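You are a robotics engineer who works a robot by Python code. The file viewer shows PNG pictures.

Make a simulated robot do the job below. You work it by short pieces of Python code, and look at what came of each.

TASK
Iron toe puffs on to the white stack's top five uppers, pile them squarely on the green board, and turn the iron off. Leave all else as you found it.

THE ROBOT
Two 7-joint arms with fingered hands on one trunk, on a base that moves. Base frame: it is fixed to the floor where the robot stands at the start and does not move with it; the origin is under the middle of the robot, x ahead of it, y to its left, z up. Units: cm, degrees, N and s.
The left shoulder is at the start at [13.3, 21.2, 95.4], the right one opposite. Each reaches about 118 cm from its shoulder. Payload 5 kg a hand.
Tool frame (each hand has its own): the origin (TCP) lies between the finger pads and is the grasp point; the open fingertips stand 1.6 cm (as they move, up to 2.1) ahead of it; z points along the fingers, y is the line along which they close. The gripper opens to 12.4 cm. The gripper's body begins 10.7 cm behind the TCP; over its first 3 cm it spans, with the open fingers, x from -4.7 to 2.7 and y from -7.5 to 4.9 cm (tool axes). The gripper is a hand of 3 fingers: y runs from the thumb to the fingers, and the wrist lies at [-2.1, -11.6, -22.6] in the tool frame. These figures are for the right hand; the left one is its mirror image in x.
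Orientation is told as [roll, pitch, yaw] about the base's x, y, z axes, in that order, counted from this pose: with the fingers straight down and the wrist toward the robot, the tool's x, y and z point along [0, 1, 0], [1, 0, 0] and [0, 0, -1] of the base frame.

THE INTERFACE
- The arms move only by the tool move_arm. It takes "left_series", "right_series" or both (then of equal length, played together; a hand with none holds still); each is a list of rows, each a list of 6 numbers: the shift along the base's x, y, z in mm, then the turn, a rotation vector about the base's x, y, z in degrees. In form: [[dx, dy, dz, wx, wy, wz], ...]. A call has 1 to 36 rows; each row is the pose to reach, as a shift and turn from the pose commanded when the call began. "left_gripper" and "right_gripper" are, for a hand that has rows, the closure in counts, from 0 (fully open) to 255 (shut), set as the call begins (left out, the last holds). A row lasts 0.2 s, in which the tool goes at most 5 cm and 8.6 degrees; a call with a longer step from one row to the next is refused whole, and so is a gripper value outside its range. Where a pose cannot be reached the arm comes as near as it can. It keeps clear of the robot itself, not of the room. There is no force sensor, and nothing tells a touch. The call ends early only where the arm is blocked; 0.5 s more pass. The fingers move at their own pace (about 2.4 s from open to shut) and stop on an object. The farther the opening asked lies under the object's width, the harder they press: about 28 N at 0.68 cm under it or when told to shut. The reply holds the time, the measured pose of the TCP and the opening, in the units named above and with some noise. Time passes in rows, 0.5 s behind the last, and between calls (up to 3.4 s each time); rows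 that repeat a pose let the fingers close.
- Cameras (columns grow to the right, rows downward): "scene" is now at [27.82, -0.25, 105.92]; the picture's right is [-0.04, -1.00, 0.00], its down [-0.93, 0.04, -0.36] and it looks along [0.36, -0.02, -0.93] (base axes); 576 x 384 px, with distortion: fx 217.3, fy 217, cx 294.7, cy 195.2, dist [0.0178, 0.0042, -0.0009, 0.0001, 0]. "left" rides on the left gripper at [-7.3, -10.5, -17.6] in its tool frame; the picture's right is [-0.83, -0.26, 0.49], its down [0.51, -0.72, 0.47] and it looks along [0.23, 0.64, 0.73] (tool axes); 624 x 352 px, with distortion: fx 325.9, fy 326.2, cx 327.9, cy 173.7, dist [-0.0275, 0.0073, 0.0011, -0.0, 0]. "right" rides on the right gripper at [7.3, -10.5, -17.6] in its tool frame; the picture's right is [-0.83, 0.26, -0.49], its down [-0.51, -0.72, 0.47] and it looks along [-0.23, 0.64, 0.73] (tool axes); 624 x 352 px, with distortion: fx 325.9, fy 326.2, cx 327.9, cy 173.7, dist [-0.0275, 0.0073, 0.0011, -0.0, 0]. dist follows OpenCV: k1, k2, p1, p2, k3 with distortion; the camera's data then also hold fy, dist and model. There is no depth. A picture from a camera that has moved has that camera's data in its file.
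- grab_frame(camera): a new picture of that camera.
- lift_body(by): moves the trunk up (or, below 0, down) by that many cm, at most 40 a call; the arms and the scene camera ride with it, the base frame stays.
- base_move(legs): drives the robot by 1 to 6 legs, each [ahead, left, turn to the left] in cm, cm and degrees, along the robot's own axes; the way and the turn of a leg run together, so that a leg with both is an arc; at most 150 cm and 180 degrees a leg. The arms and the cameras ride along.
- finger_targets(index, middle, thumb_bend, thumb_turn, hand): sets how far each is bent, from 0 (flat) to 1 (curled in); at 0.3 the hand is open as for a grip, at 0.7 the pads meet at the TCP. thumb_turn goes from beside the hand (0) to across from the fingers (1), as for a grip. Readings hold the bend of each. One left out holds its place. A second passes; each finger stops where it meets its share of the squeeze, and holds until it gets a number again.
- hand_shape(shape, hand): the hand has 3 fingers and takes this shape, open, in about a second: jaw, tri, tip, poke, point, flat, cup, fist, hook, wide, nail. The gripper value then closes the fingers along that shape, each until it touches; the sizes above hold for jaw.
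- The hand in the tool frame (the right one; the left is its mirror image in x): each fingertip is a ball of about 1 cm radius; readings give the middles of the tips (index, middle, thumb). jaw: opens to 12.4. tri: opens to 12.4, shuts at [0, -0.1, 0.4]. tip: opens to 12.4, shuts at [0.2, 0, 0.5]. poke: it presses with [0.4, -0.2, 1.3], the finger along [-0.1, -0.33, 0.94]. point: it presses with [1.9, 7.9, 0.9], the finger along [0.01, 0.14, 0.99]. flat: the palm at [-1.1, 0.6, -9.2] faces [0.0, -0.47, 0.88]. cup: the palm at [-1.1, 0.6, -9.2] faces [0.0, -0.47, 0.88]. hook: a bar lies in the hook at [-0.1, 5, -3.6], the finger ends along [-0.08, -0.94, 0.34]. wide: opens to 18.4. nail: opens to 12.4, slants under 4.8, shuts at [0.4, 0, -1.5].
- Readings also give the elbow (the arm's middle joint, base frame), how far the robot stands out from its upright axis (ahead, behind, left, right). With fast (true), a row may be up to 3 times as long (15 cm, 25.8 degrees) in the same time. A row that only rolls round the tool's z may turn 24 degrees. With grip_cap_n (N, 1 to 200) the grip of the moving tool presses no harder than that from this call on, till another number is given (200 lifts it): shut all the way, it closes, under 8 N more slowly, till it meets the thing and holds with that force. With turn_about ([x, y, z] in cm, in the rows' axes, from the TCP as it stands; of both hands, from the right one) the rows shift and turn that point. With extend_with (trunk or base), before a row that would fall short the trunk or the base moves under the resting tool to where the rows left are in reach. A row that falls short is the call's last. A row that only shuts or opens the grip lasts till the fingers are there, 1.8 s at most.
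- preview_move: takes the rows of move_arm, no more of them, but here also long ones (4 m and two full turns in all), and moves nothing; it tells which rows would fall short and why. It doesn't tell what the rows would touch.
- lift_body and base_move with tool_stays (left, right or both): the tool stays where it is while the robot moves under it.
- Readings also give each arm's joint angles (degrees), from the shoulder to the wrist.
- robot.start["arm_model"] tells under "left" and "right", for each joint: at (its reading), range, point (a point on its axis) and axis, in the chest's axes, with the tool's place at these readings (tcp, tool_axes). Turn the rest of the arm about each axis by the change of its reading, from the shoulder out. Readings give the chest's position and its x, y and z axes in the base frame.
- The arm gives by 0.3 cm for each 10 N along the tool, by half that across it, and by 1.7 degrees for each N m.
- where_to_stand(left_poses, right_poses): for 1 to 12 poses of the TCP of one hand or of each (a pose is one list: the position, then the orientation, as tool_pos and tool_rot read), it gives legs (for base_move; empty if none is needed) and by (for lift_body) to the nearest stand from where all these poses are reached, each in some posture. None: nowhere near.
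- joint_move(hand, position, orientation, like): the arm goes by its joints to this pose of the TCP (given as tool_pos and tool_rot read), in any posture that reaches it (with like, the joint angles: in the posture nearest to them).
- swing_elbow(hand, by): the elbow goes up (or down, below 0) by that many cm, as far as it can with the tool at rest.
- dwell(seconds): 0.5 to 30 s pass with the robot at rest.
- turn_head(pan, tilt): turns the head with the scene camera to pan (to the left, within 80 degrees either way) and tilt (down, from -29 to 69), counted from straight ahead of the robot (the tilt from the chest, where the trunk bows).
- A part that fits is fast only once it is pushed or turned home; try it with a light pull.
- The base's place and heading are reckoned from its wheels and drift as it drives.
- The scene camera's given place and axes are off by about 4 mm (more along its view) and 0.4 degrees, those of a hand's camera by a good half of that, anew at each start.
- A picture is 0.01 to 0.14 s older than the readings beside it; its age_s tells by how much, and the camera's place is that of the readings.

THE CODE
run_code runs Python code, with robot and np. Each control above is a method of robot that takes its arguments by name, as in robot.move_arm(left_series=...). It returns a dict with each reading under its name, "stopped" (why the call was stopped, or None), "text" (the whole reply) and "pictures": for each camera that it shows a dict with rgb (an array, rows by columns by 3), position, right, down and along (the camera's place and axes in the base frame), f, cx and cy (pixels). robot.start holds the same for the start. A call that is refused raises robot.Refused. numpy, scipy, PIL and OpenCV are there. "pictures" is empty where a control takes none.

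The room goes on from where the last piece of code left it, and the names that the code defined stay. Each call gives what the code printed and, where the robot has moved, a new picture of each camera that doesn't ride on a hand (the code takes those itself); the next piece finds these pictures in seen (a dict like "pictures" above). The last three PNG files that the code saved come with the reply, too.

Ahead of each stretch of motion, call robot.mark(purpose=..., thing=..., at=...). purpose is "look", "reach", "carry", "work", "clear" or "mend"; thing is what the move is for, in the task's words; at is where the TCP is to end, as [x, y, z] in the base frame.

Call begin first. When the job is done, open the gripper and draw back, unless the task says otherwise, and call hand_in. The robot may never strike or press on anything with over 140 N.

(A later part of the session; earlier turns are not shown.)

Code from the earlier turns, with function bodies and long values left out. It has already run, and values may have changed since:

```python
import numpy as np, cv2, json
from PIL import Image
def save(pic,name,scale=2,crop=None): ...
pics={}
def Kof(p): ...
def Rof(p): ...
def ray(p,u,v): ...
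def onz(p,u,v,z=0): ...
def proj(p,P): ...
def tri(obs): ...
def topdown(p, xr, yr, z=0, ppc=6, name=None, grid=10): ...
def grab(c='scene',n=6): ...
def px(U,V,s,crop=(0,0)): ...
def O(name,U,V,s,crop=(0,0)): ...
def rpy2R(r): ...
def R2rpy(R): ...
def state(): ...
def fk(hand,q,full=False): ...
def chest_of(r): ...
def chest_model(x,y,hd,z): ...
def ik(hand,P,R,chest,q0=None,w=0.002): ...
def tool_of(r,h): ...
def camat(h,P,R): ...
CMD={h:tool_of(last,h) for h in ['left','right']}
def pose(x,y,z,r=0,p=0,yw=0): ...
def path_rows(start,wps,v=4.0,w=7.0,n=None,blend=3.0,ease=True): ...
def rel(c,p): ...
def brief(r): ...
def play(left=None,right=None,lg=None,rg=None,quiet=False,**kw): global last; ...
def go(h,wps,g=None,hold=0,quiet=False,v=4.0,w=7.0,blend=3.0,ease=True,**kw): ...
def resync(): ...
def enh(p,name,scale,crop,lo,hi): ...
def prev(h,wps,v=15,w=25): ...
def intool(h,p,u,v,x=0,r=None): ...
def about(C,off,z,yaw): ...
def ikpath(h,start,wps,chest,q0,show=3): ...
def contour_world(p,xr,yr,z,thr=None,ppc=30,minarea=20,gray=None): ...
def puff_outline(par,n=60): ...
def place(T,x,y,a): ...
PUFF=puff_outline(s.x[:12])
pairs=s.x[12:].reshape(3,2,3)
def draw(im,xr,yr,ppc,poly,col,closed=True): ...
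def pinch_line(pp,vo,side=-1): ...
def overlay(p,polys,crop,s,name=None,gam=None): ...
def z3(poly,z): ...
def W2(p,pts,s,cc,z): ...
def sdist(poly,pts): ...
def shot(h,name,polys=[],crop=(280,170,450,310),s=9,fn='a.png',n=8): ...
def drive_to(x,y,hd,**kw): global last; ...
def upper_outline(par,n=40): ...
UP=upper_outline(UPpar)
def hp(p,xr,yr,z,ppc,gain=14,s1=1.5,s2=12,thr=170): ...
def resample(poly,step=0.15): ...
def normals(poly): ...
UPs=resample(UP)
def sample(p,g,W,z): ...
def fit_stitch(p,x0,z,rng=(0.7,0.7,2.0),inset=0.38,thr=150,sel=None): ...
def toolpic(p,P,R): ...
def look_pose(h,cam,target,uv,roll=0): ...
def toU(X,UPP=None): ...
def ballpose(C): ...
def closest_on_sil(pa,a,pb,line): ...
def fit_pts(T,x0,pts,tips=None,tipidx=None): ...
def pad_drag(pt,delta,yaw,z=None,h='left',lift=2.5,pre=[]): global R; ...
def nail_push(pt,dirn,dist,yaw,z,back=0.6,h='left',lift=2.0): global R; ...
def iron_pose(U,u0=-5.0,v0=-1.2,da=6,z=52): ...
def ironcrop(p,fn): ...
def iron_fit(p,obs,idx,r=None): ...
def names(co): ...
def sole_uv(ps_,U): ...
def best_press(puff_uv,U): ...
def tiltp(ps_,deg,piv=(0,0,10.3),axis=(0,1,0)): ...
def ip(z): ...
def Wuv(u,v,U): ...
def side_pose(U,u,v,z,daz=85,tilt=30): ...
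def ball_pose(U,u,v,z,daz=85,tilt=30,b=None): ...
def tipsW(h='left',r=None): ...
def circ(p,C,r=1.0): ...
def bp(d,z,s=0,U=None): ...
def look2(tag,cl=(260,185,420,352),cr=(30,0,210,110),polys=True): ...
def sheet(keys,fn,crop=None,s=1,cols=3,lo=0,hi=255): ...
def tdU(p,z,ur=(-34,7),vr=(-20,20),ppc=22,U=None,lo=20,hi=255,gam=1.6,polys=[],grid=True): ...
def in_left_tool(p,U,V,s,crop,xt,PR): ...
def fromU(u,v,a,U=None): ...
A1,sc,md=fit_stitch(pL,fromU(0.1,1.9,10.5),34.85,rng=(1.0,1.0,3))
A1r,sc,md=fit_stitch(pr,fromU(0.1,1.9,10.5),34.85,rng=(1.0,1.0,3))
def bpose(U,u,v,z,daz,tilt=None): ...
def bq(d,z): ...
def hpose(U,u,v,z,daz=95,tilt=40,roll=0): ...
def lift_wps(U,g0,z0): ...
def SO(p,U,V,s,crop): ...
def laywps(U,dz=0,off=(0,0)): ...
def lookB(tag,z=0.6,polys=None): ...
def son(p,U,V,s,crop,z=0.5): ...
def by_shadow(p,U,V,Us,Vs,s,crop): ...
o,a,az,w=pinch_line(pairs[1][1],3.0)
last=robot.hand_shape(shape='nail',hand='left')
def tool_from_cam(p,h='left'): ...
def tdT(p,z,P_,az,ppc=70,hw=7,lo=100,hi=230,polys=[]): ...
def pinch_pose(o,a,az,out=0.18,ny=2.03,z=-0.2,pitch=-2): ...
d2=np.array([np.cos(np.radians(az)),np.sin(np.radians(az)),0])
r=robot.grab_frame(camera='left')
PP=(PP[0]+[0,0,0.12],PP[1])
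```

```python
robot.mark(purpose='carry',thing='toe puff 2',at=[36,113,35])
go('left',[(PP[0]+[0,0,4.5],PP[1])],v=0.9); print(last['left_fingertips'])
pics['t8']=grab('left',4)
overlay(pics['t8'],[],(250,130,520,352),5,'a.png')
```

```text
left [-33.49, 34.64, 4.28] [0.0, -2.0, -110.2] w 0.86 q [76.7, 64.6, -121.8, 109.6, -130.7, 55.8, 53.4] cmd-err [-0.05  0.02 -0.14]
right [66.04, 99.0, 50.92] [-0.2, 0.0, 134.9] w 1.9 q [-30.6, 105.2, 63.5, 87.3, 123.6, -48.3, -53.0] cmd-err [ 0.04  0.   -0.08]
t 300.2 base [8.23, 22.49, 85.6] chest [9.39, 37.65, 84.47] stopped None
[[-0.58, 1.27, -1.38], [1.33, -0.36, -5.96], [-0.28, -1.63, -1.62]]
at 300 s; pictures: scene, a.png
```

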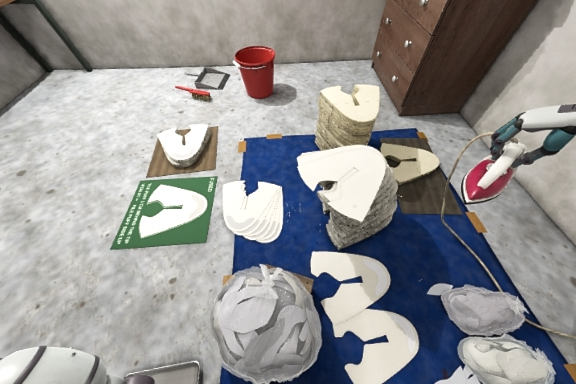

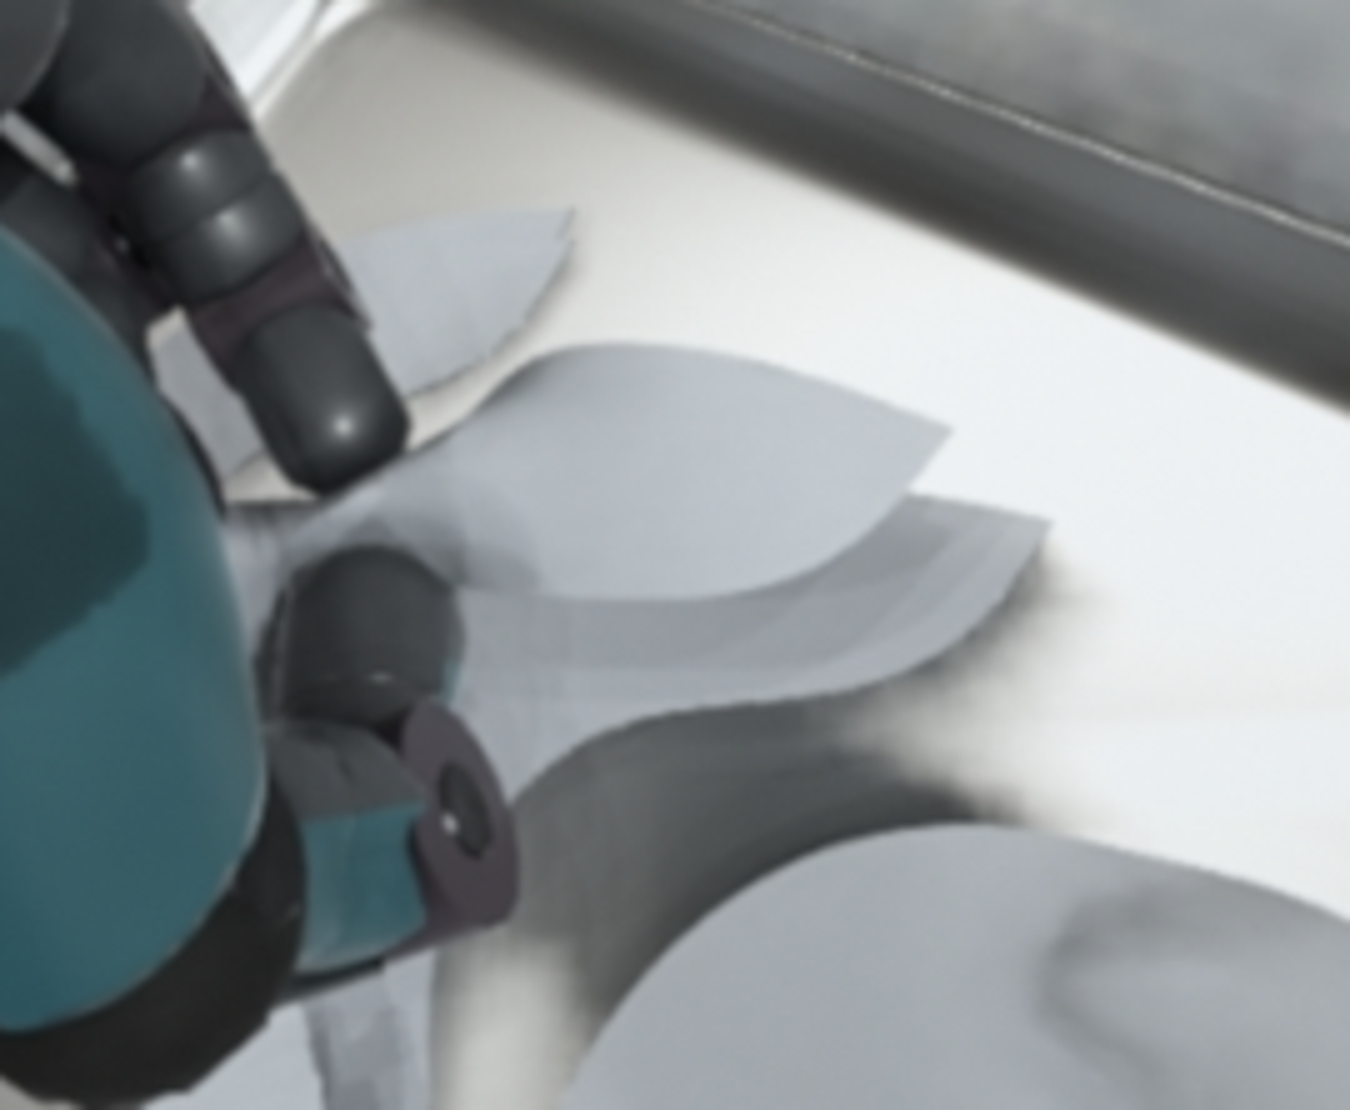

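```python
pr=grab('right',14); pics['r2a']=pr
ZS=34.72
for z in (34.6,34.75):
    A2,sc,md=fit_stitch(pr,np.array([39.6,118.3,42.5]),z,rng=(0.9,0.9,3),sel=UPs[:,0]>-16); print(z,A2,sc,md)
A2,sc,md=fit_stitch(pr,np.array([39.6,118.3,42.5]),ZS,rng=(0.9,0.9,3),sel=UPs[:,0]>-16)
Image.fromarray(tdU(pr,ZS,ur=(-20,4),vr=(-15,15),ppc=40,U=A2,polys=[(place(UP,*A2),(255,0,0))],lo=200,hi=255,gam=1)).save('a.png')
print('left-vs-right camera offset seen on upper 1 (toe):',A1-A1r)
```

```text
34.6 [ 39.78 118.48  42.15] -559.472758279247 -82.67829605829516
34.75 [ 39.9  118.32  42.  ] -563.3524579145761 -81.5141351289765
left-vs-right camera offset seen on upper 1 (toe): [ 0.61 -0.32 -0.8 ]
at 300 s; pictures: a.png
```

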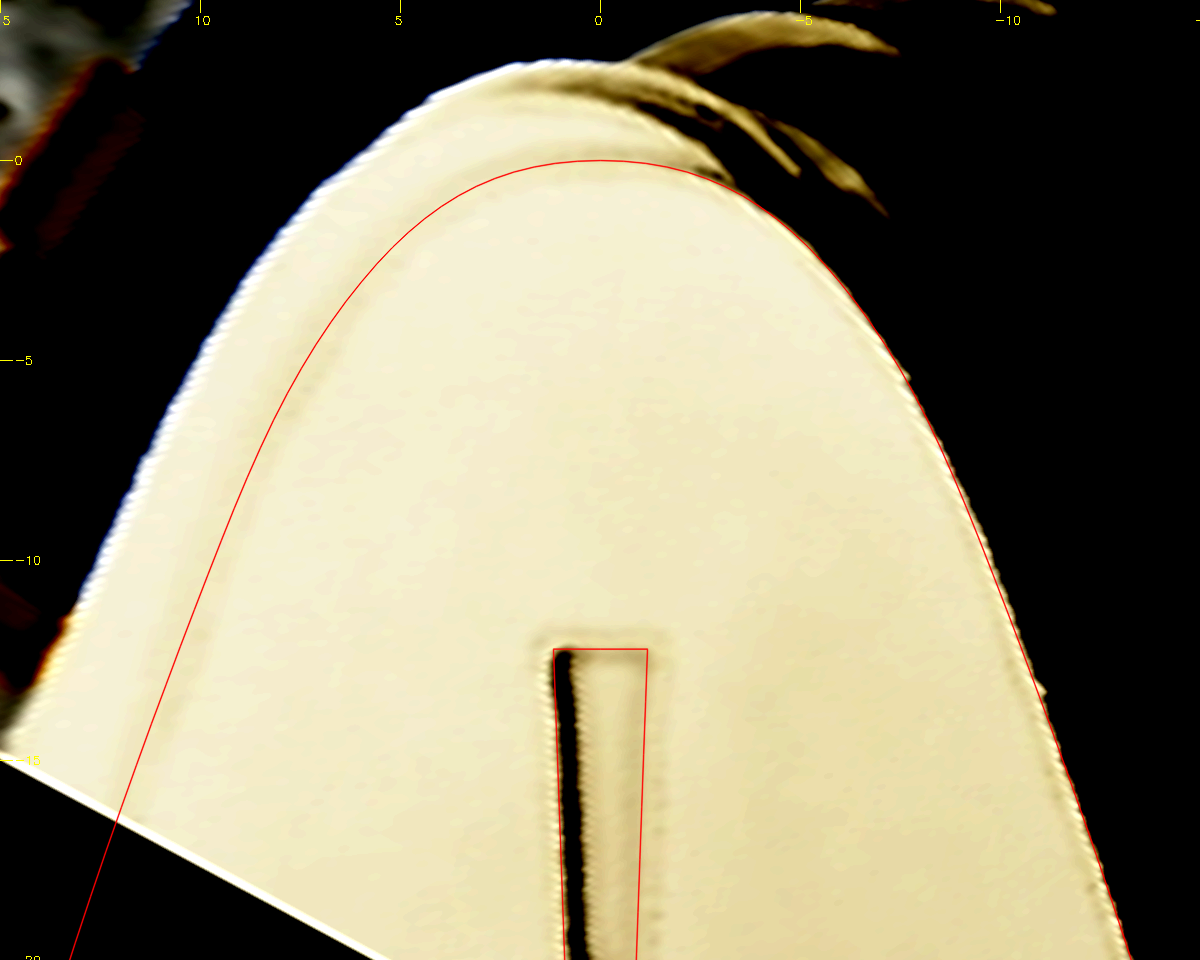

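```python
A2r=A2.copy(); A2=A2r+[0.3,-0.25,0]
def puff_target(U): return np.r_[Wuv(-1.0,0,U),U[2]]
def place_pose(U,m,daz,zs,h=0,pitch=-2,held=(-0.43,-0.18)):
    PT_=puff_target(U); R_=rpy2R([0,pitch,PT_[2]+daz]); c=place(np.array([m]),*PT_)[0]
    return np.r_[c,zs+h]-R_@np.array([held[0],held[1],-0.33]),R_
m2=toU((o+a)/2,pairs[1][1]); daz2=az-pairs[1][1][2]; print(m2,daz2)
hov=place_pose(A2,m2,daz2,ZS,3.5); print(hov[0],R2rpy(hov[1]))
wps=[pose(-35,42,15,0,-2,-100),pose(-38,68,30,0,-2,-68),pose(-22,92,46,0,-2,-30),pose(8,105,49,0,-2,0),(hov[0]+[-6,-2,6],hov[1]),hov]
rows=path_rows(CMD['left'],wps,v=4.6,w=6,blend=6)
t=robot.preview_move(left_series=[rel(CMD['left'],p) for p in rows[::2]+[place_pose(A2,m2,daz2,ZS,0)]])['text']; print(len(rows),t[:400]); assert t.startswith('every')
robot.mark(purpose='carry',thing='toe puff 2',at=[float(v) for v in np.round(hov[0]-[0,0,3.5],1)])
play(left=rows); print(last['left_fingertips'])
def lookP(tag,U,Ur,z,cl=(230,130,560,352),cr=(190,0,350,130)):
    pL=grab('left',5); pr=grab('right',6); pics['p'+tag]=pL; pics['rp'+tag]=pr
    overlay(pL,[(z3(place(UP,*U),z),(0,0,255)),(z3(place(PUFF,*puff_target(U)),z+0.1),(255,0,0))],cl,1250/(cl[2]-cl[0]),'b.png',gam=1.5)
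    overlay(pr,[(z3(place(UP,*Ur),z),(0,0,255)),(z3(place(PUFF,*puff_target(Ur)),z+0.1),(255,0,0))],cr,1250/(cr[2]-cr[0]),'a.png',gam=2)
lookP('1',A2,A2r,ZS)
```

```text
[-2.24 -2.2 ] -29.43284101400343
[ 39.32 114.78  37.9 ] [ 0.   -2.   12.72]
33 every row is in reach
left fingertips at the last pose, as now bent (base frame): [[40.7, 114.5, 35.7], [38.5, 116.0, 40.1], [37.7, 114.2, 35.8]]
left [39.27, 115.0, 37.59] [-0.6, -1.7, 12.8] w 0.86 q [122.4, 1.9, -93.3, 50.3, -78.1, 43.1, 146.0] cmd-err [-0.05  0.22 -0.31]
right [66.02, 99.02, 50.9] [-0.2, 0.0, 134.9] w 1.9 q [-30.5, 105.2, 63.5, 87.3, 123.6, -48.3, -52.9] cmd-err [ 0.02  0.02 -0.1 ]
t 307.3 base [8.22, 22.49, 85.6] chest [9.5, 37.73, 84.49] stopped None
[[-0.58, 1.27, -1.38], [1.33, -0.36, -5.96], [-0.28, -1.63, -1.62]]
at 307 s; pictures: scene, b.png, a.png
```

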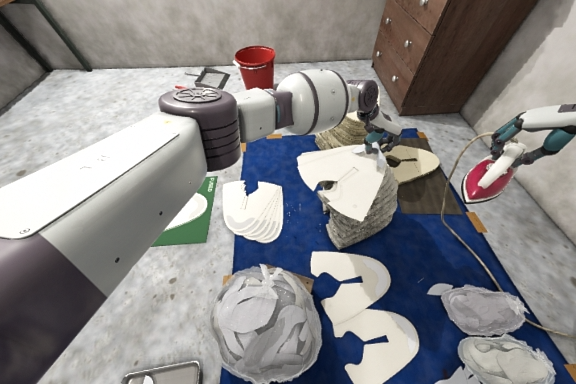

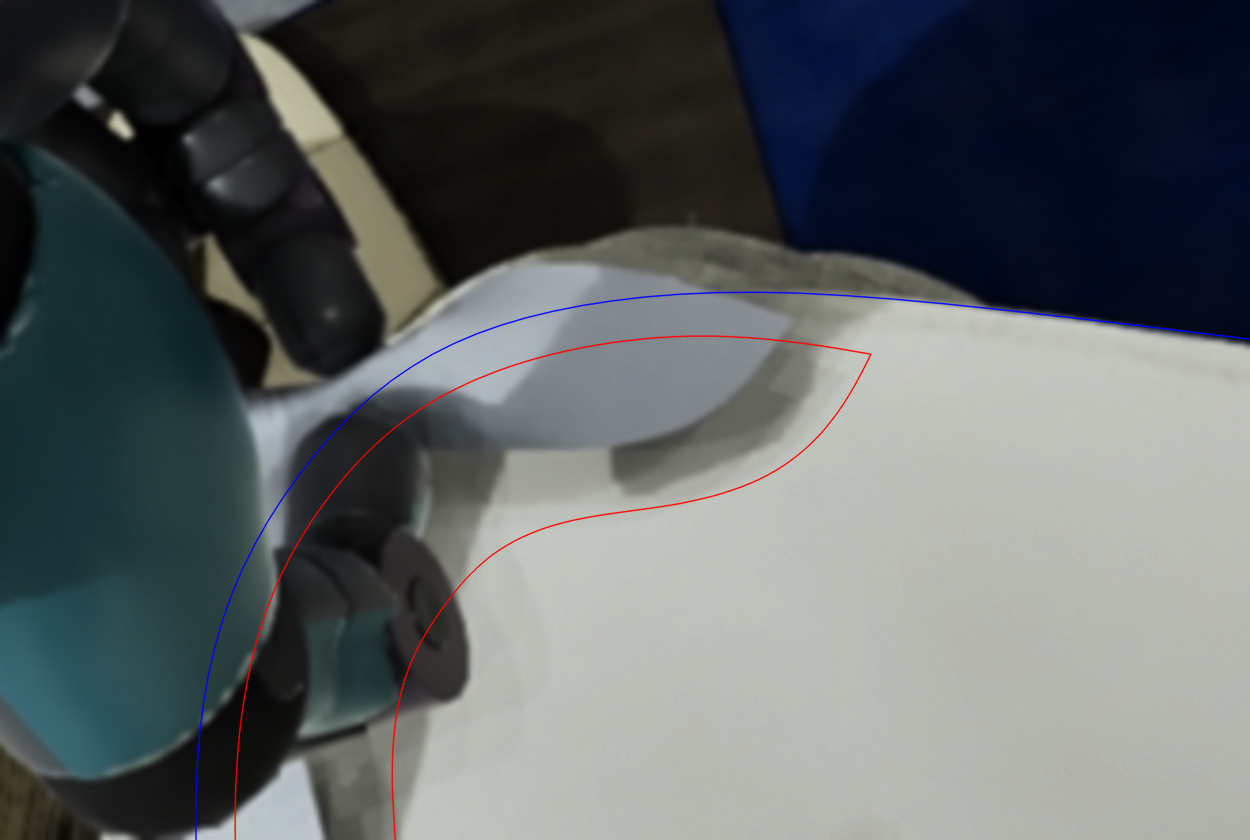

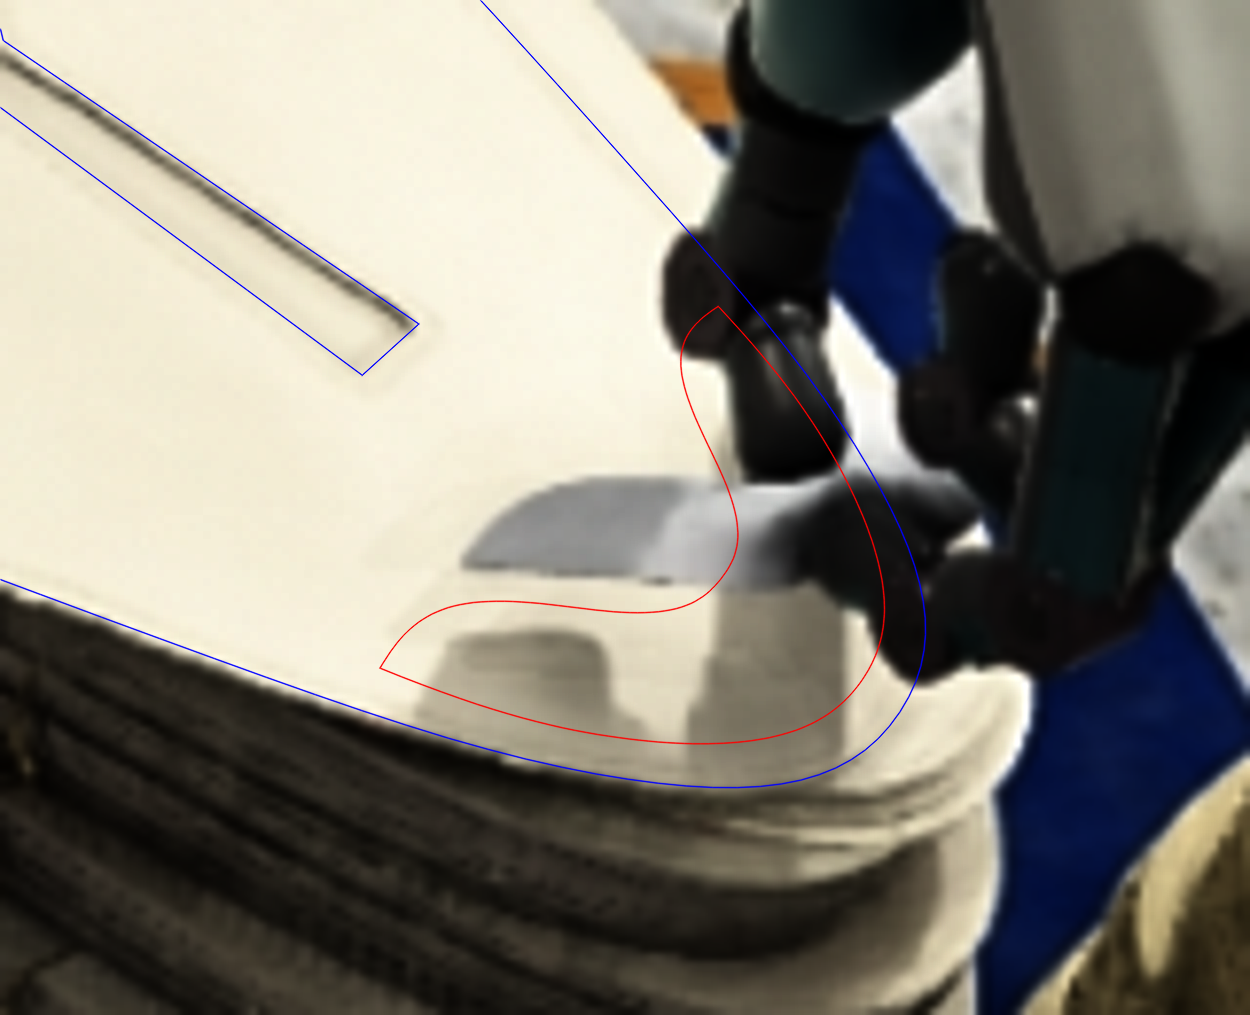

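```python
sheet(['t3','t7','t8','p1'],'a.png',(170,270,370,352),4.5,2,40,230)
X,e=tri([O('p1',792,320,1250/330,(230,130)),O('rp1',462,568,1250/160,(190,0))]); print('short tip',np.round(toU(X,A2),2),e)
ps=grab('scene',14); enh(ps,'b.png',14,(335,115,410,180),60,255)
```

```text
short tip [-7.83 -6.95 37.47] [array([-1.9, -0.3]), array([-0.8, -0.1])]
at 307 s; pictures: a.png, b.png
```

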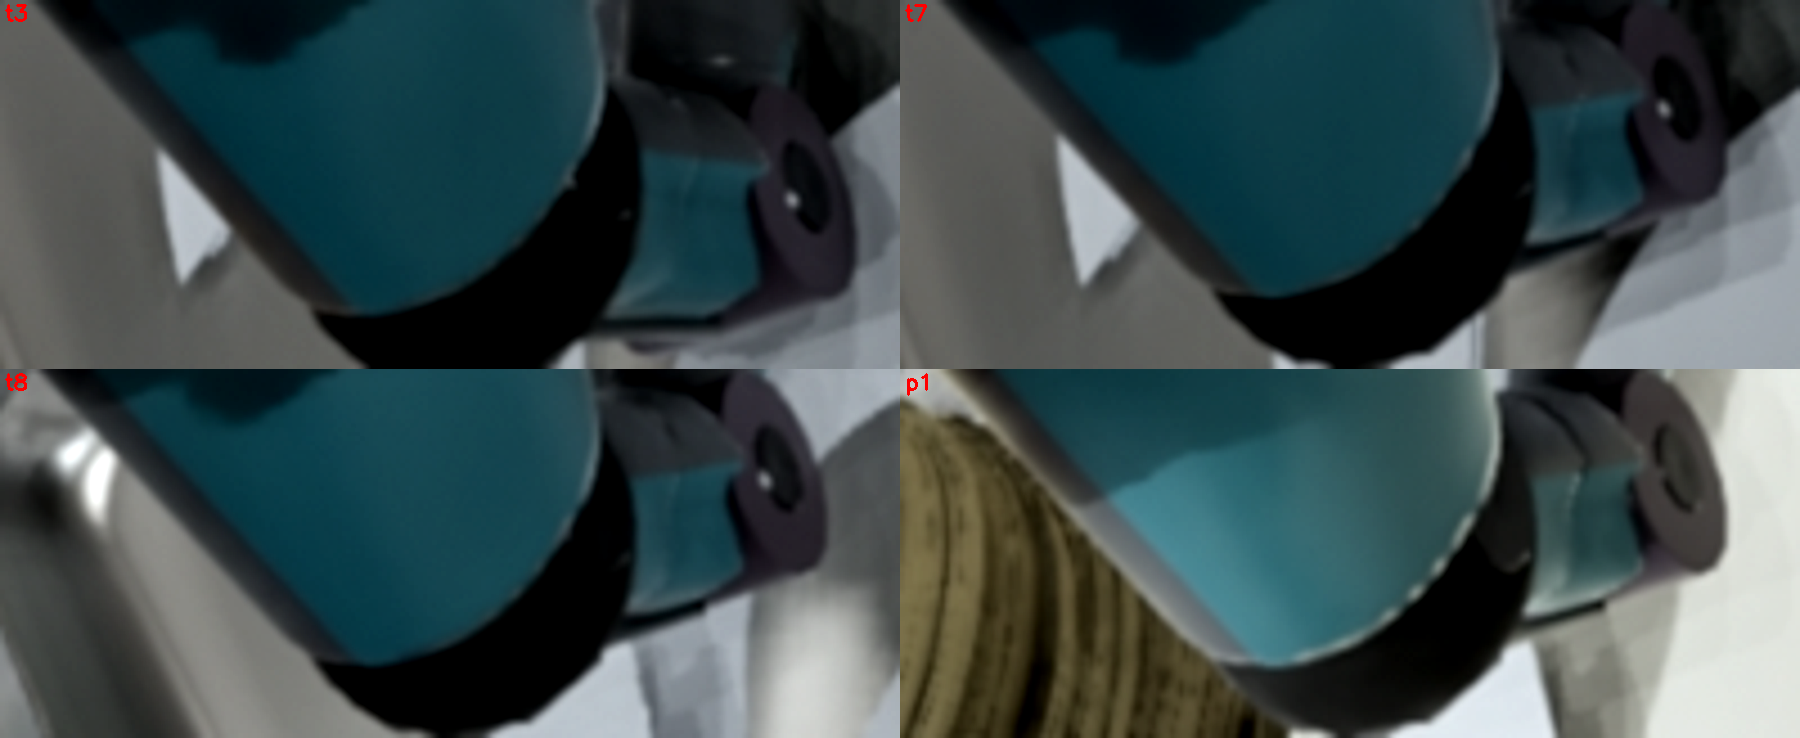

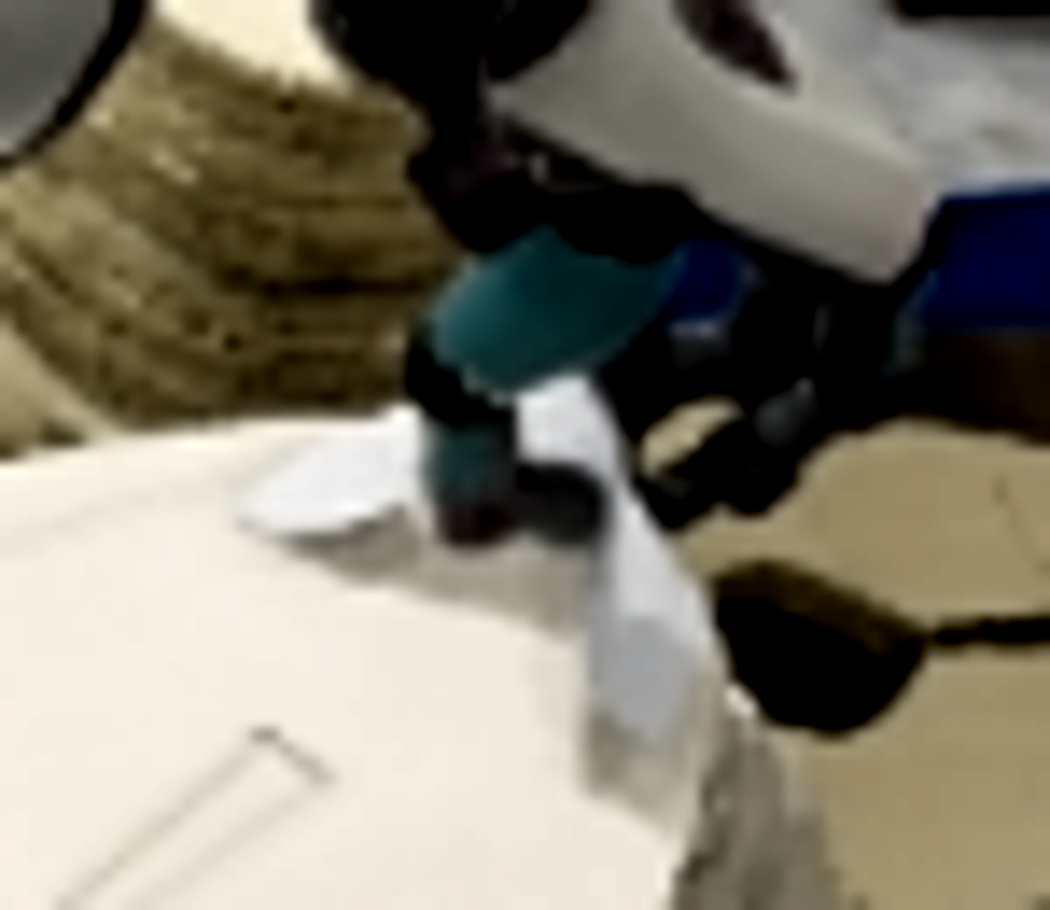

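```python
pics['sp1']=ps
def sceneU(p,U,V,s,crop,z,Uf): return toU(son(p,U,V,s,crop,z),Uf)
print('slit',[np.round(sceneU(ps,U,V,14,(335,115),ZS,A2),2) for U,V in [(262,733),(330,775)]])
for z in (34.8,35.2,35.8): print(z,np.round(sceneU(ps,240,520,14,(335,115),z,A2),2))
print('short',np.round(sceneU(ps,648,745,14,(335,115),37.45,A2),2))
print('tcp',np.round(toU(tool_of(last,'left')[0],A2),2),'target pinch mid',m2+[-1,0])
```

```text
slit [array([-12.04,   1.22,  34.72]), array([-11.87,  -0.91,  34.72])]
34.8 [-6.39  6.79 34.8 ]
35.2 [-6.78  6.56 35.2 ]
35.8 [-7.36  6.23 35.8 ]
short [-7.57 -6.71 37.45]
tcp [-2.75 -1.73 37.59] target pinch mid [-3.24 -2.2 ]
at 307 s; pictures: none, as the robot has not moved
```

```python
def dirU(U,u,v): return np.r_[Wuv(u,v,U)-U[:2],0]
dl=dirU(A2,-0.39,0.92); corr=-np.array([-0.05,0.2,-0.25])
def pp_at(s,h): P_,R_=place_pose(A2,m2,daz2+2.5,ZS,h); return P_+dl*s+corr*[1,1,0],R_
go('left',[pp_at(1.0,4.2),pp_at(2.0,3.8),pp_at(1.5,2.0),pp_at(0.5,0.45)],v=1.0,w=3,blend=0.6)
lookP('2',A2,A2r,ZS); ps=grab('scene',12); pics['sp2']=ps
q=dict(ps); q['cx']=ps['cx']+2.5; q['cy']=ps['cy']+0.9
overlay(q,[(z3(place(UP,*A2),ZS),(0,0,255)),(z3(place(PUFF,*puff_target(A2)),ZS+0.1),(255,0,0))],(335,125,410,185),14,'c.png',gam=2)
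```

```text
left [38.84, 114.99, 34.62] [0.0, -2.0, 15.2] w 0.86 q [120.6, 2.2, -94.6, 50.3, -80.2, 39.7, 148.5] cmd-err [-0.06  0.19 -0.23]
right [66.04, 99.0, 50.9] [-0.2, 0.0, 134.9] w 1.9 q [-30.5, 105.2, 63.5, 87.3, 123.6, -48.3, -52.9] cmd-err [ 0.04  0.   -0.1 ]
t 309.9 base [8.23, 22.49, 85.6] chest [9.51, 37.73, 84.49] stopped None
at 310 s; pictures: scene, b.png, a.png, c.png
```

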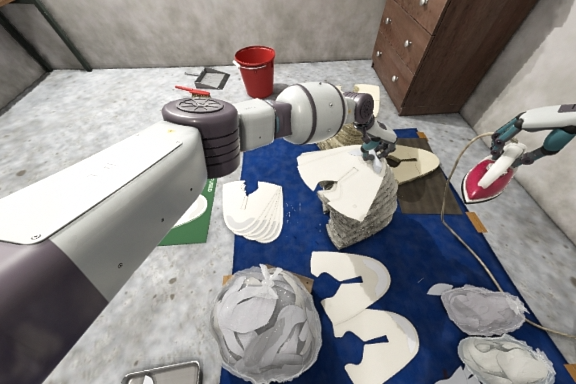

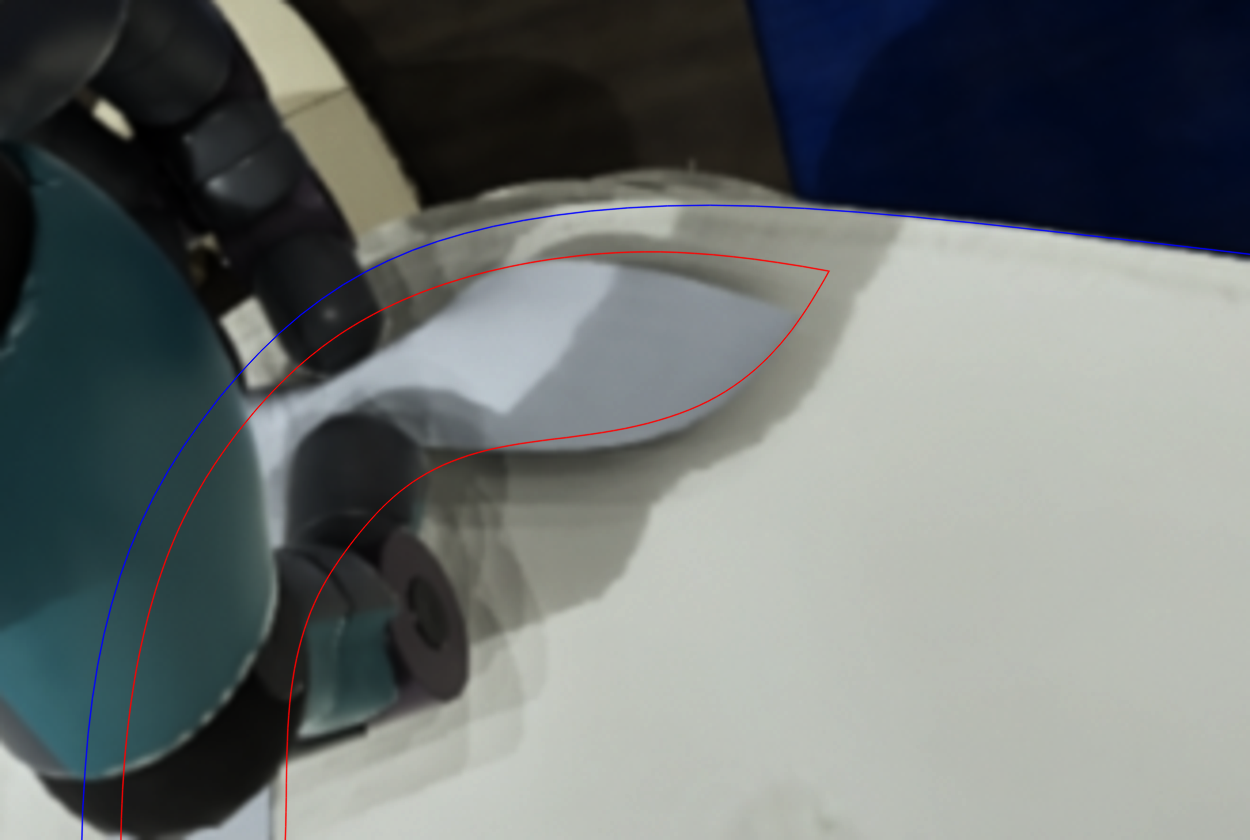

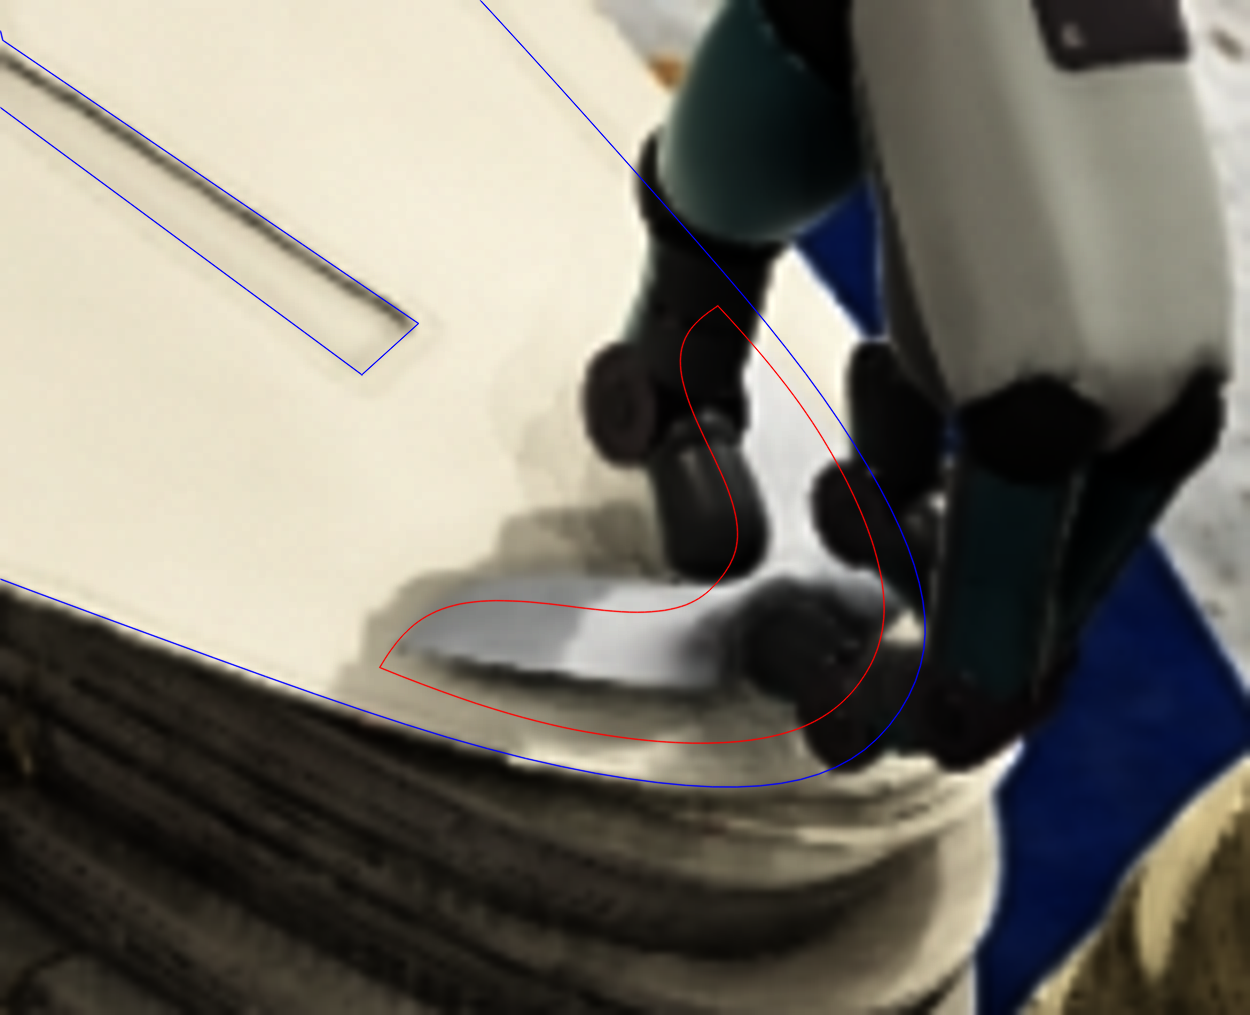

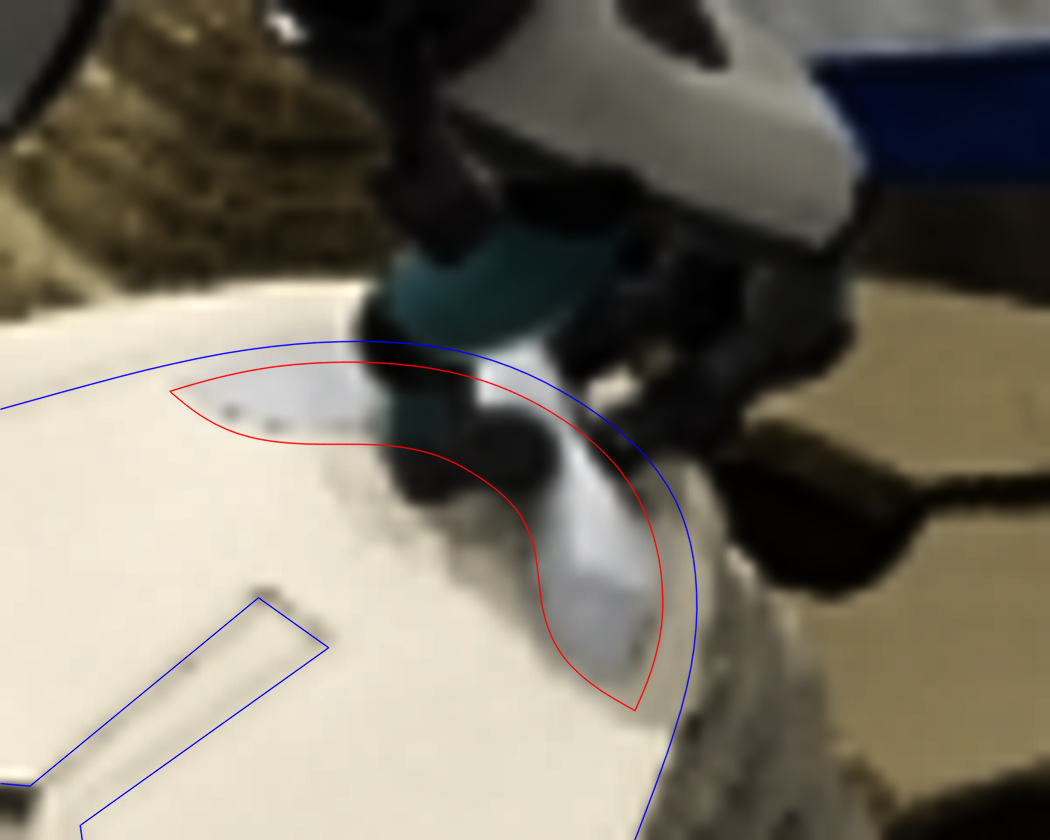

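```python
import linecache,inspect
import re
ks=sorted([k for k in linecache.cache if k.startswith('code')],key=lambda s:int(s[4:]))
src={k:''.join(linecache.cache[k][2]) for k in ks}
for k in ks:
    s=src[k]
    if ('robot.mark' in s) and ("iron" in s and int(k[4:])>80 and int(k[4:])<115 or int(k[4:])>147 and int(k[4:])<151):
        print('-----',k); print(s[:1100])
print(brief(last)); print(CMD['left'][0],R2rpy(CMD['left'][1]),CMD['right'][0],R2rpy(CMD['right'][1]))
lookP('3',A2,A2r,ZS)
```

```text
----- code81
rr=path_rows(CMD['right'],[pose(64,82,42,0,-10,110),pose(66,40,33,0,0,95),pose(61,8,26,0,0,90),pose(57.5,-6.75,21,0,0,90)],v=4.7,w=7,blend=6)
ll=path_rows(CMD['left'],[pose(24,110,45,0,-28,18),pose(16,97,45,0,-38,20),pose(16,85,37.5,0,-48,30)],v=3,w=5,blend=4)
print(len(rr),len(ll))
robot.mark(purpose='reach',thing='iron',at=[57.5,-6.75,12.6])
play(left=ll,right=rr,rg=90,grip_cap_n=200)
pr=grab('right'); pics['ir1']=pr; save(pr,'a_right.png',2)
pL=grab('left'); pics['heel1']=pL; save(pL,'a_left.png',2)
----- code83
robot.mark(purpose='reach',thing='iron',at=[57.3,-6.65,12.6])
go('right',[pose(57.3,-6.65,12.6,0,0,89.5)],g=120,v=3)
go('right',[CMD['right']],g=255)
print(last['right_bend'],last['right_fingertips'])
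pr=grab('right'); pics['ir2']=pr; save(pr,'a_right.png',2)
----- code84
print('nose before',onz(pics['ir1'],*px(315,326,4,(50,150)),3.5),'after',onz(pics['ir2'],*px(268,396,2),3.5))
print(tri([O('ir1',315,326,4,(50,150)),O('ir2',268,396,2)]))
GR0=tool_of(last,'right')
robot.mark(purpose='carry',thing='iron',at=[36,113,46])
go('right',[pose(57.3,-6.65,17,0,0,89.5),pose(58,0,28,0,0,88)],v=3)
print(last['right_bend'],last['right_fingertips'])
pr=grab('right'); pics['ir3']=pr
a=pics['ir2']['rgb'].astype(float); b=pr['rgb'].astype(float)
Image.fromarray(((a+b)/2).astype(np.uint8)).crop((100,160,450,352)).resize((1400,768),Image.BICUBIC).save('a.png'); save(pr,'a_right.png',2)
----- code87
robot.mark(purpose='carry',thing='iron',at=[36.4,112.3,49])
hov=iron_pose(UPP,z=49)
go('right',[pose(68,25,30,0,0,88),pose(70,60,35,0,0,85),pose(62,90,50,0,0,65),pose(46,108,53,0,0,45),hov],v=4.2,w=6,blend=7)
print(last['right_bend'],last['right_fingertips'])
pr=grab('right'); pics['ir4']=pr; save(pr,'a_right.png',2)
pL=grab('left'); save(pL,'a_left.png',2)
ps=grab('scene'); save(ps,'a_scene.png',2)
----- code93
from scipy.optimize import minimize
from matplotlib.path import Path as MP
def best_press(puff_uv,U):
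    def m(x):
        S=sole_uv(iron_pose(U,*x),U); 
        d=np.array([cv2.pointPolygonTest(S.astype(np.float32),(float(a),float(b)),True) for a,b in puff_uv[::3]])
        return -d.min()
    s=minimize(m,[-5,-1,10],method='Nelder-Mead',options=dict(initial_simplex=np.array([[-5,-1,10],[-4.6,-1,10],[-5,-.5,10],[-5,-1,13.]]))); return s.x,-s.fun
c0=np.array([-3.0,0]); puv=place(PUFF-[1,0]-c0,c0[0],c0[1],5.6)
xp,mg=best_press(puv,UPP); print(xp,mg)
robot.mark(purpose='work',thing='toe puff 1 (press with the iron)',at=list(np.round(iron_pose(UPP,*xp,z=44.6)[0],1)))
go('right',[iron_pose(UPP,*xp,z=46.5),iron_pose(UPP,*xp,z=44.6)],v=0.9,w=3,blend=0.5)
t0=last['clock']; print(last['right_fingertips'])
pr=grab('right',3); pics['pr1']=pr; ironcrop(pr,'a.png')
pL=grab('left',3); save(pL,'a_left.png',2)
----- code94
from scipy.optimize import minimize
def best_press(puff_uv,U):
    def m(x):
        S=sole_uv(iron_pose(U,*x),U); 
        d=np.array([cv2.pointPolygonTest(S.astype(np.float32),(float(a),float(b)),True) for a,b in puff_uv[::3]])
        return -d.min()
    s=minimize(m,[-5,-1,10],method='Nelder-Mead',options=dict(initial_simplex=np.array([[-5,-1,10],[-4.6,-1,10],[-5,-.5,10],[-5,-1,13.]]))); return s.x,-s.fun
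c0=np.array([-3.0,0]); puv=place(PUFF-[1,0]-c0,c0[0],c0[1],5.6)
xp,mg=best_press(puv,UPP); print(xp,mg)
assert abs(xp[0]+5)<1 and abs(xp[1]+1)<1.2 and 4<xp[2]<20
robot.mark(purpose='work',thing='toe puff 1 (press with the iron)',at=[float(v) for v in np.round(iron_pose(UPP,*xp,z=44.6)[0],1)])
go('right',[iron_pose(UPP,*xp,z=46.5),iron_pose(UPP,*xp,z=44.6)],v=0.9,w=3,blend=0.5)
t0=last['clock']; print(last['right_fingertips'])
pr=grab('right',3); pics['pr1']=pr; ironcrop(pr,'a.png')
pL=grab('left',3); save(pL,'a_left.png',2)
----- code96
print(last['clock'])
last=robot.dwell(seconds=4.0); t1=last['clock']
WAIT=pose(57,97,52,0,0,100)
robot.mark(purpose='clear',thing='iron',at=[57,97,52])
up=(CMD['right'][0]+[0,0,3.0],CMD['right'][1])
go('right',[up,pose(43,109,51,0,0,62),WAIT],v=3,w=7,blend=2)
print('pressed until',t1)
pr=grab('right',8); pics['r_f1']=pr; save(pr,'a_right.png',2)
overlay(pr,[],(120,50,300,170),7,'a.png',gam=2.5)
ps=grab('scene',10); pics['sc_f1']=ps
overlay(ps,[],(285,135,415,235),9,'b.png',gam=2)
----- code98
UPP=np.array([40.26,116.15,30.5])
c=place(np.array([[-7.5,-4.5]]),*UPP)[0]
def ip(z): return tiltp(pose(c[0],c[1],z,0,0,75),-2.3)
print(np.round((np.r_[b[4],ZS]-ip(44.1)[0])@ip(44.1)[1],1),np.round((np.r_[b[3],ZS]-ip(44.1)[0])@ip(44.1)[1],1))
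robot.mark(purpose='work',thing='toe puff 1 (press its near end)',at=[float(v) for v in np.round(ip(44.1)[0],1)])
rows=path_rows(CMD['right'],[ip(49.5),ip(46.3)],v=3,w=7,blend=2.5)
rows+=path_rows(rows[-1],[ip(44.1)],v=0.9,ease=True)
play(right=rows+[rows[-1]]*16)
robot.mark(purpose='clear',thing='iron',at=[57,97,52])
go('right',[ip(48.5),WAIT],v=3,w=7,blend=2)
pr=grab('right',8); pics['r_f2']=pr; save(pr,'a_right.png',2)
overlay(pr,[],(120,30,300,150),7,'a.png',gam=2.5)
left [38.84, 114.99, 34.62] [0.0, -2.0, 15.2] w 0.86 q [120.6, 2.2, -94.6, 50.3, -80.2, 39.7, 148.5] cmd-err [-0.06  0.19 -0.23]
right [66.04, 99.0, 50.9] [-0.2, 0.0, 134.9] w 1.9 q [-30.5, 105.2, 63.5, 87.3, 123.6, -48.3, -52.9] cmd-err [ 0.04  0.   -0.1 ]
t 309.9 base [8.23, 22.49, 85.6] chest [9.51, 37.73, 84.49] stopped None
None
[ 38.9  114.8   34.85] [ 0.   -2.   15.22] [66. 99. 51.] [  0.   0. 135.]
at 310 s; pictures: b.png, a.png
```

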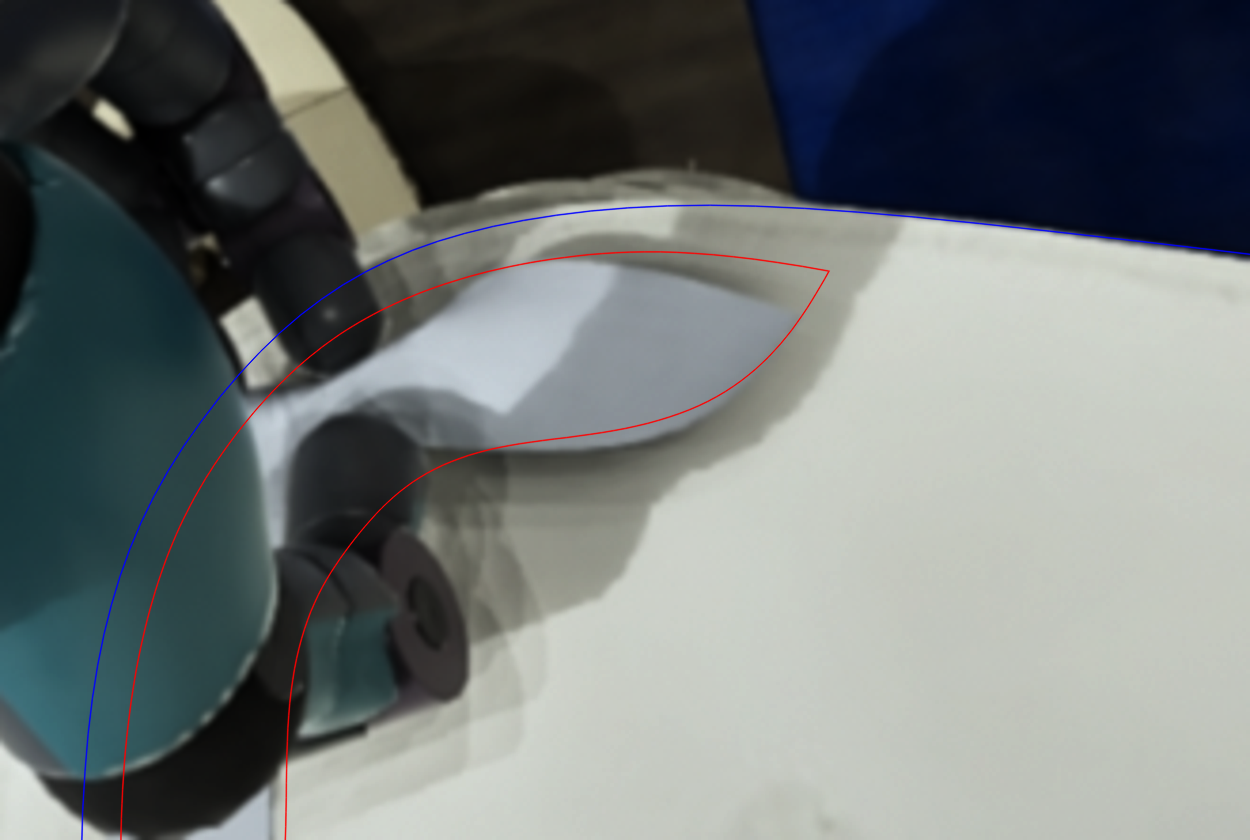

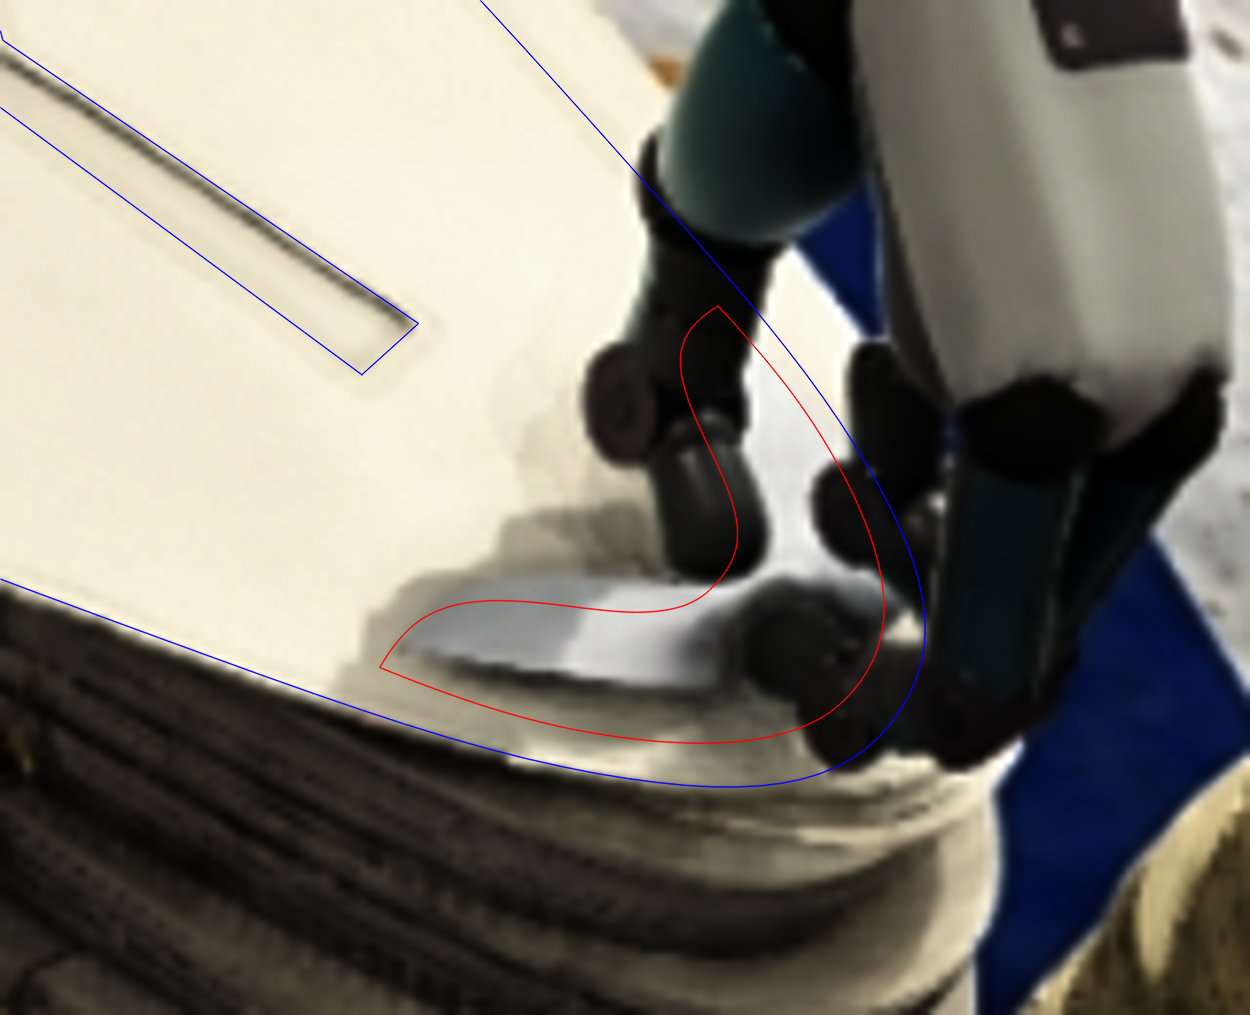

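```python
P_,R_=CMD['left']
robot.mark(purpose='clear',thing='toe puff 2',at=[float(v) for v in np.round(P_+[0,0,5],1)])
rows=[(P_,R_)]+path_rows((P_,R_),[(P_+[0,0,5],R_)],v=1.6)
play(left=rows,lg=182)
lookP('4',A2,A2r,ZS,cl=(230,110,560,352))
```

```text
left [38.88, 114.9, 39.89] [0.0, -2.0, 15.2] w 3.54 q [124.4, 4.1, -94.7, 55.0, -80.8, 41.5, 152.9] cmd-err [-0.02  0.1   0.04]
right [66.05, 99.0, 50.9] [-0.2, 0.0, 134.9] w 1.9 q [-30.5, 105.2, 63.5, 87.3, 123.6, -48.3, -52.9] cmd-err [ 0.05  0.   -0.1 ]
t 312.2 base [8.23, 22.49, 85.6] chest [9.51, 37.72, 84.49] stopped None
at 312 s; pictures: scene, b.png, a.png
```

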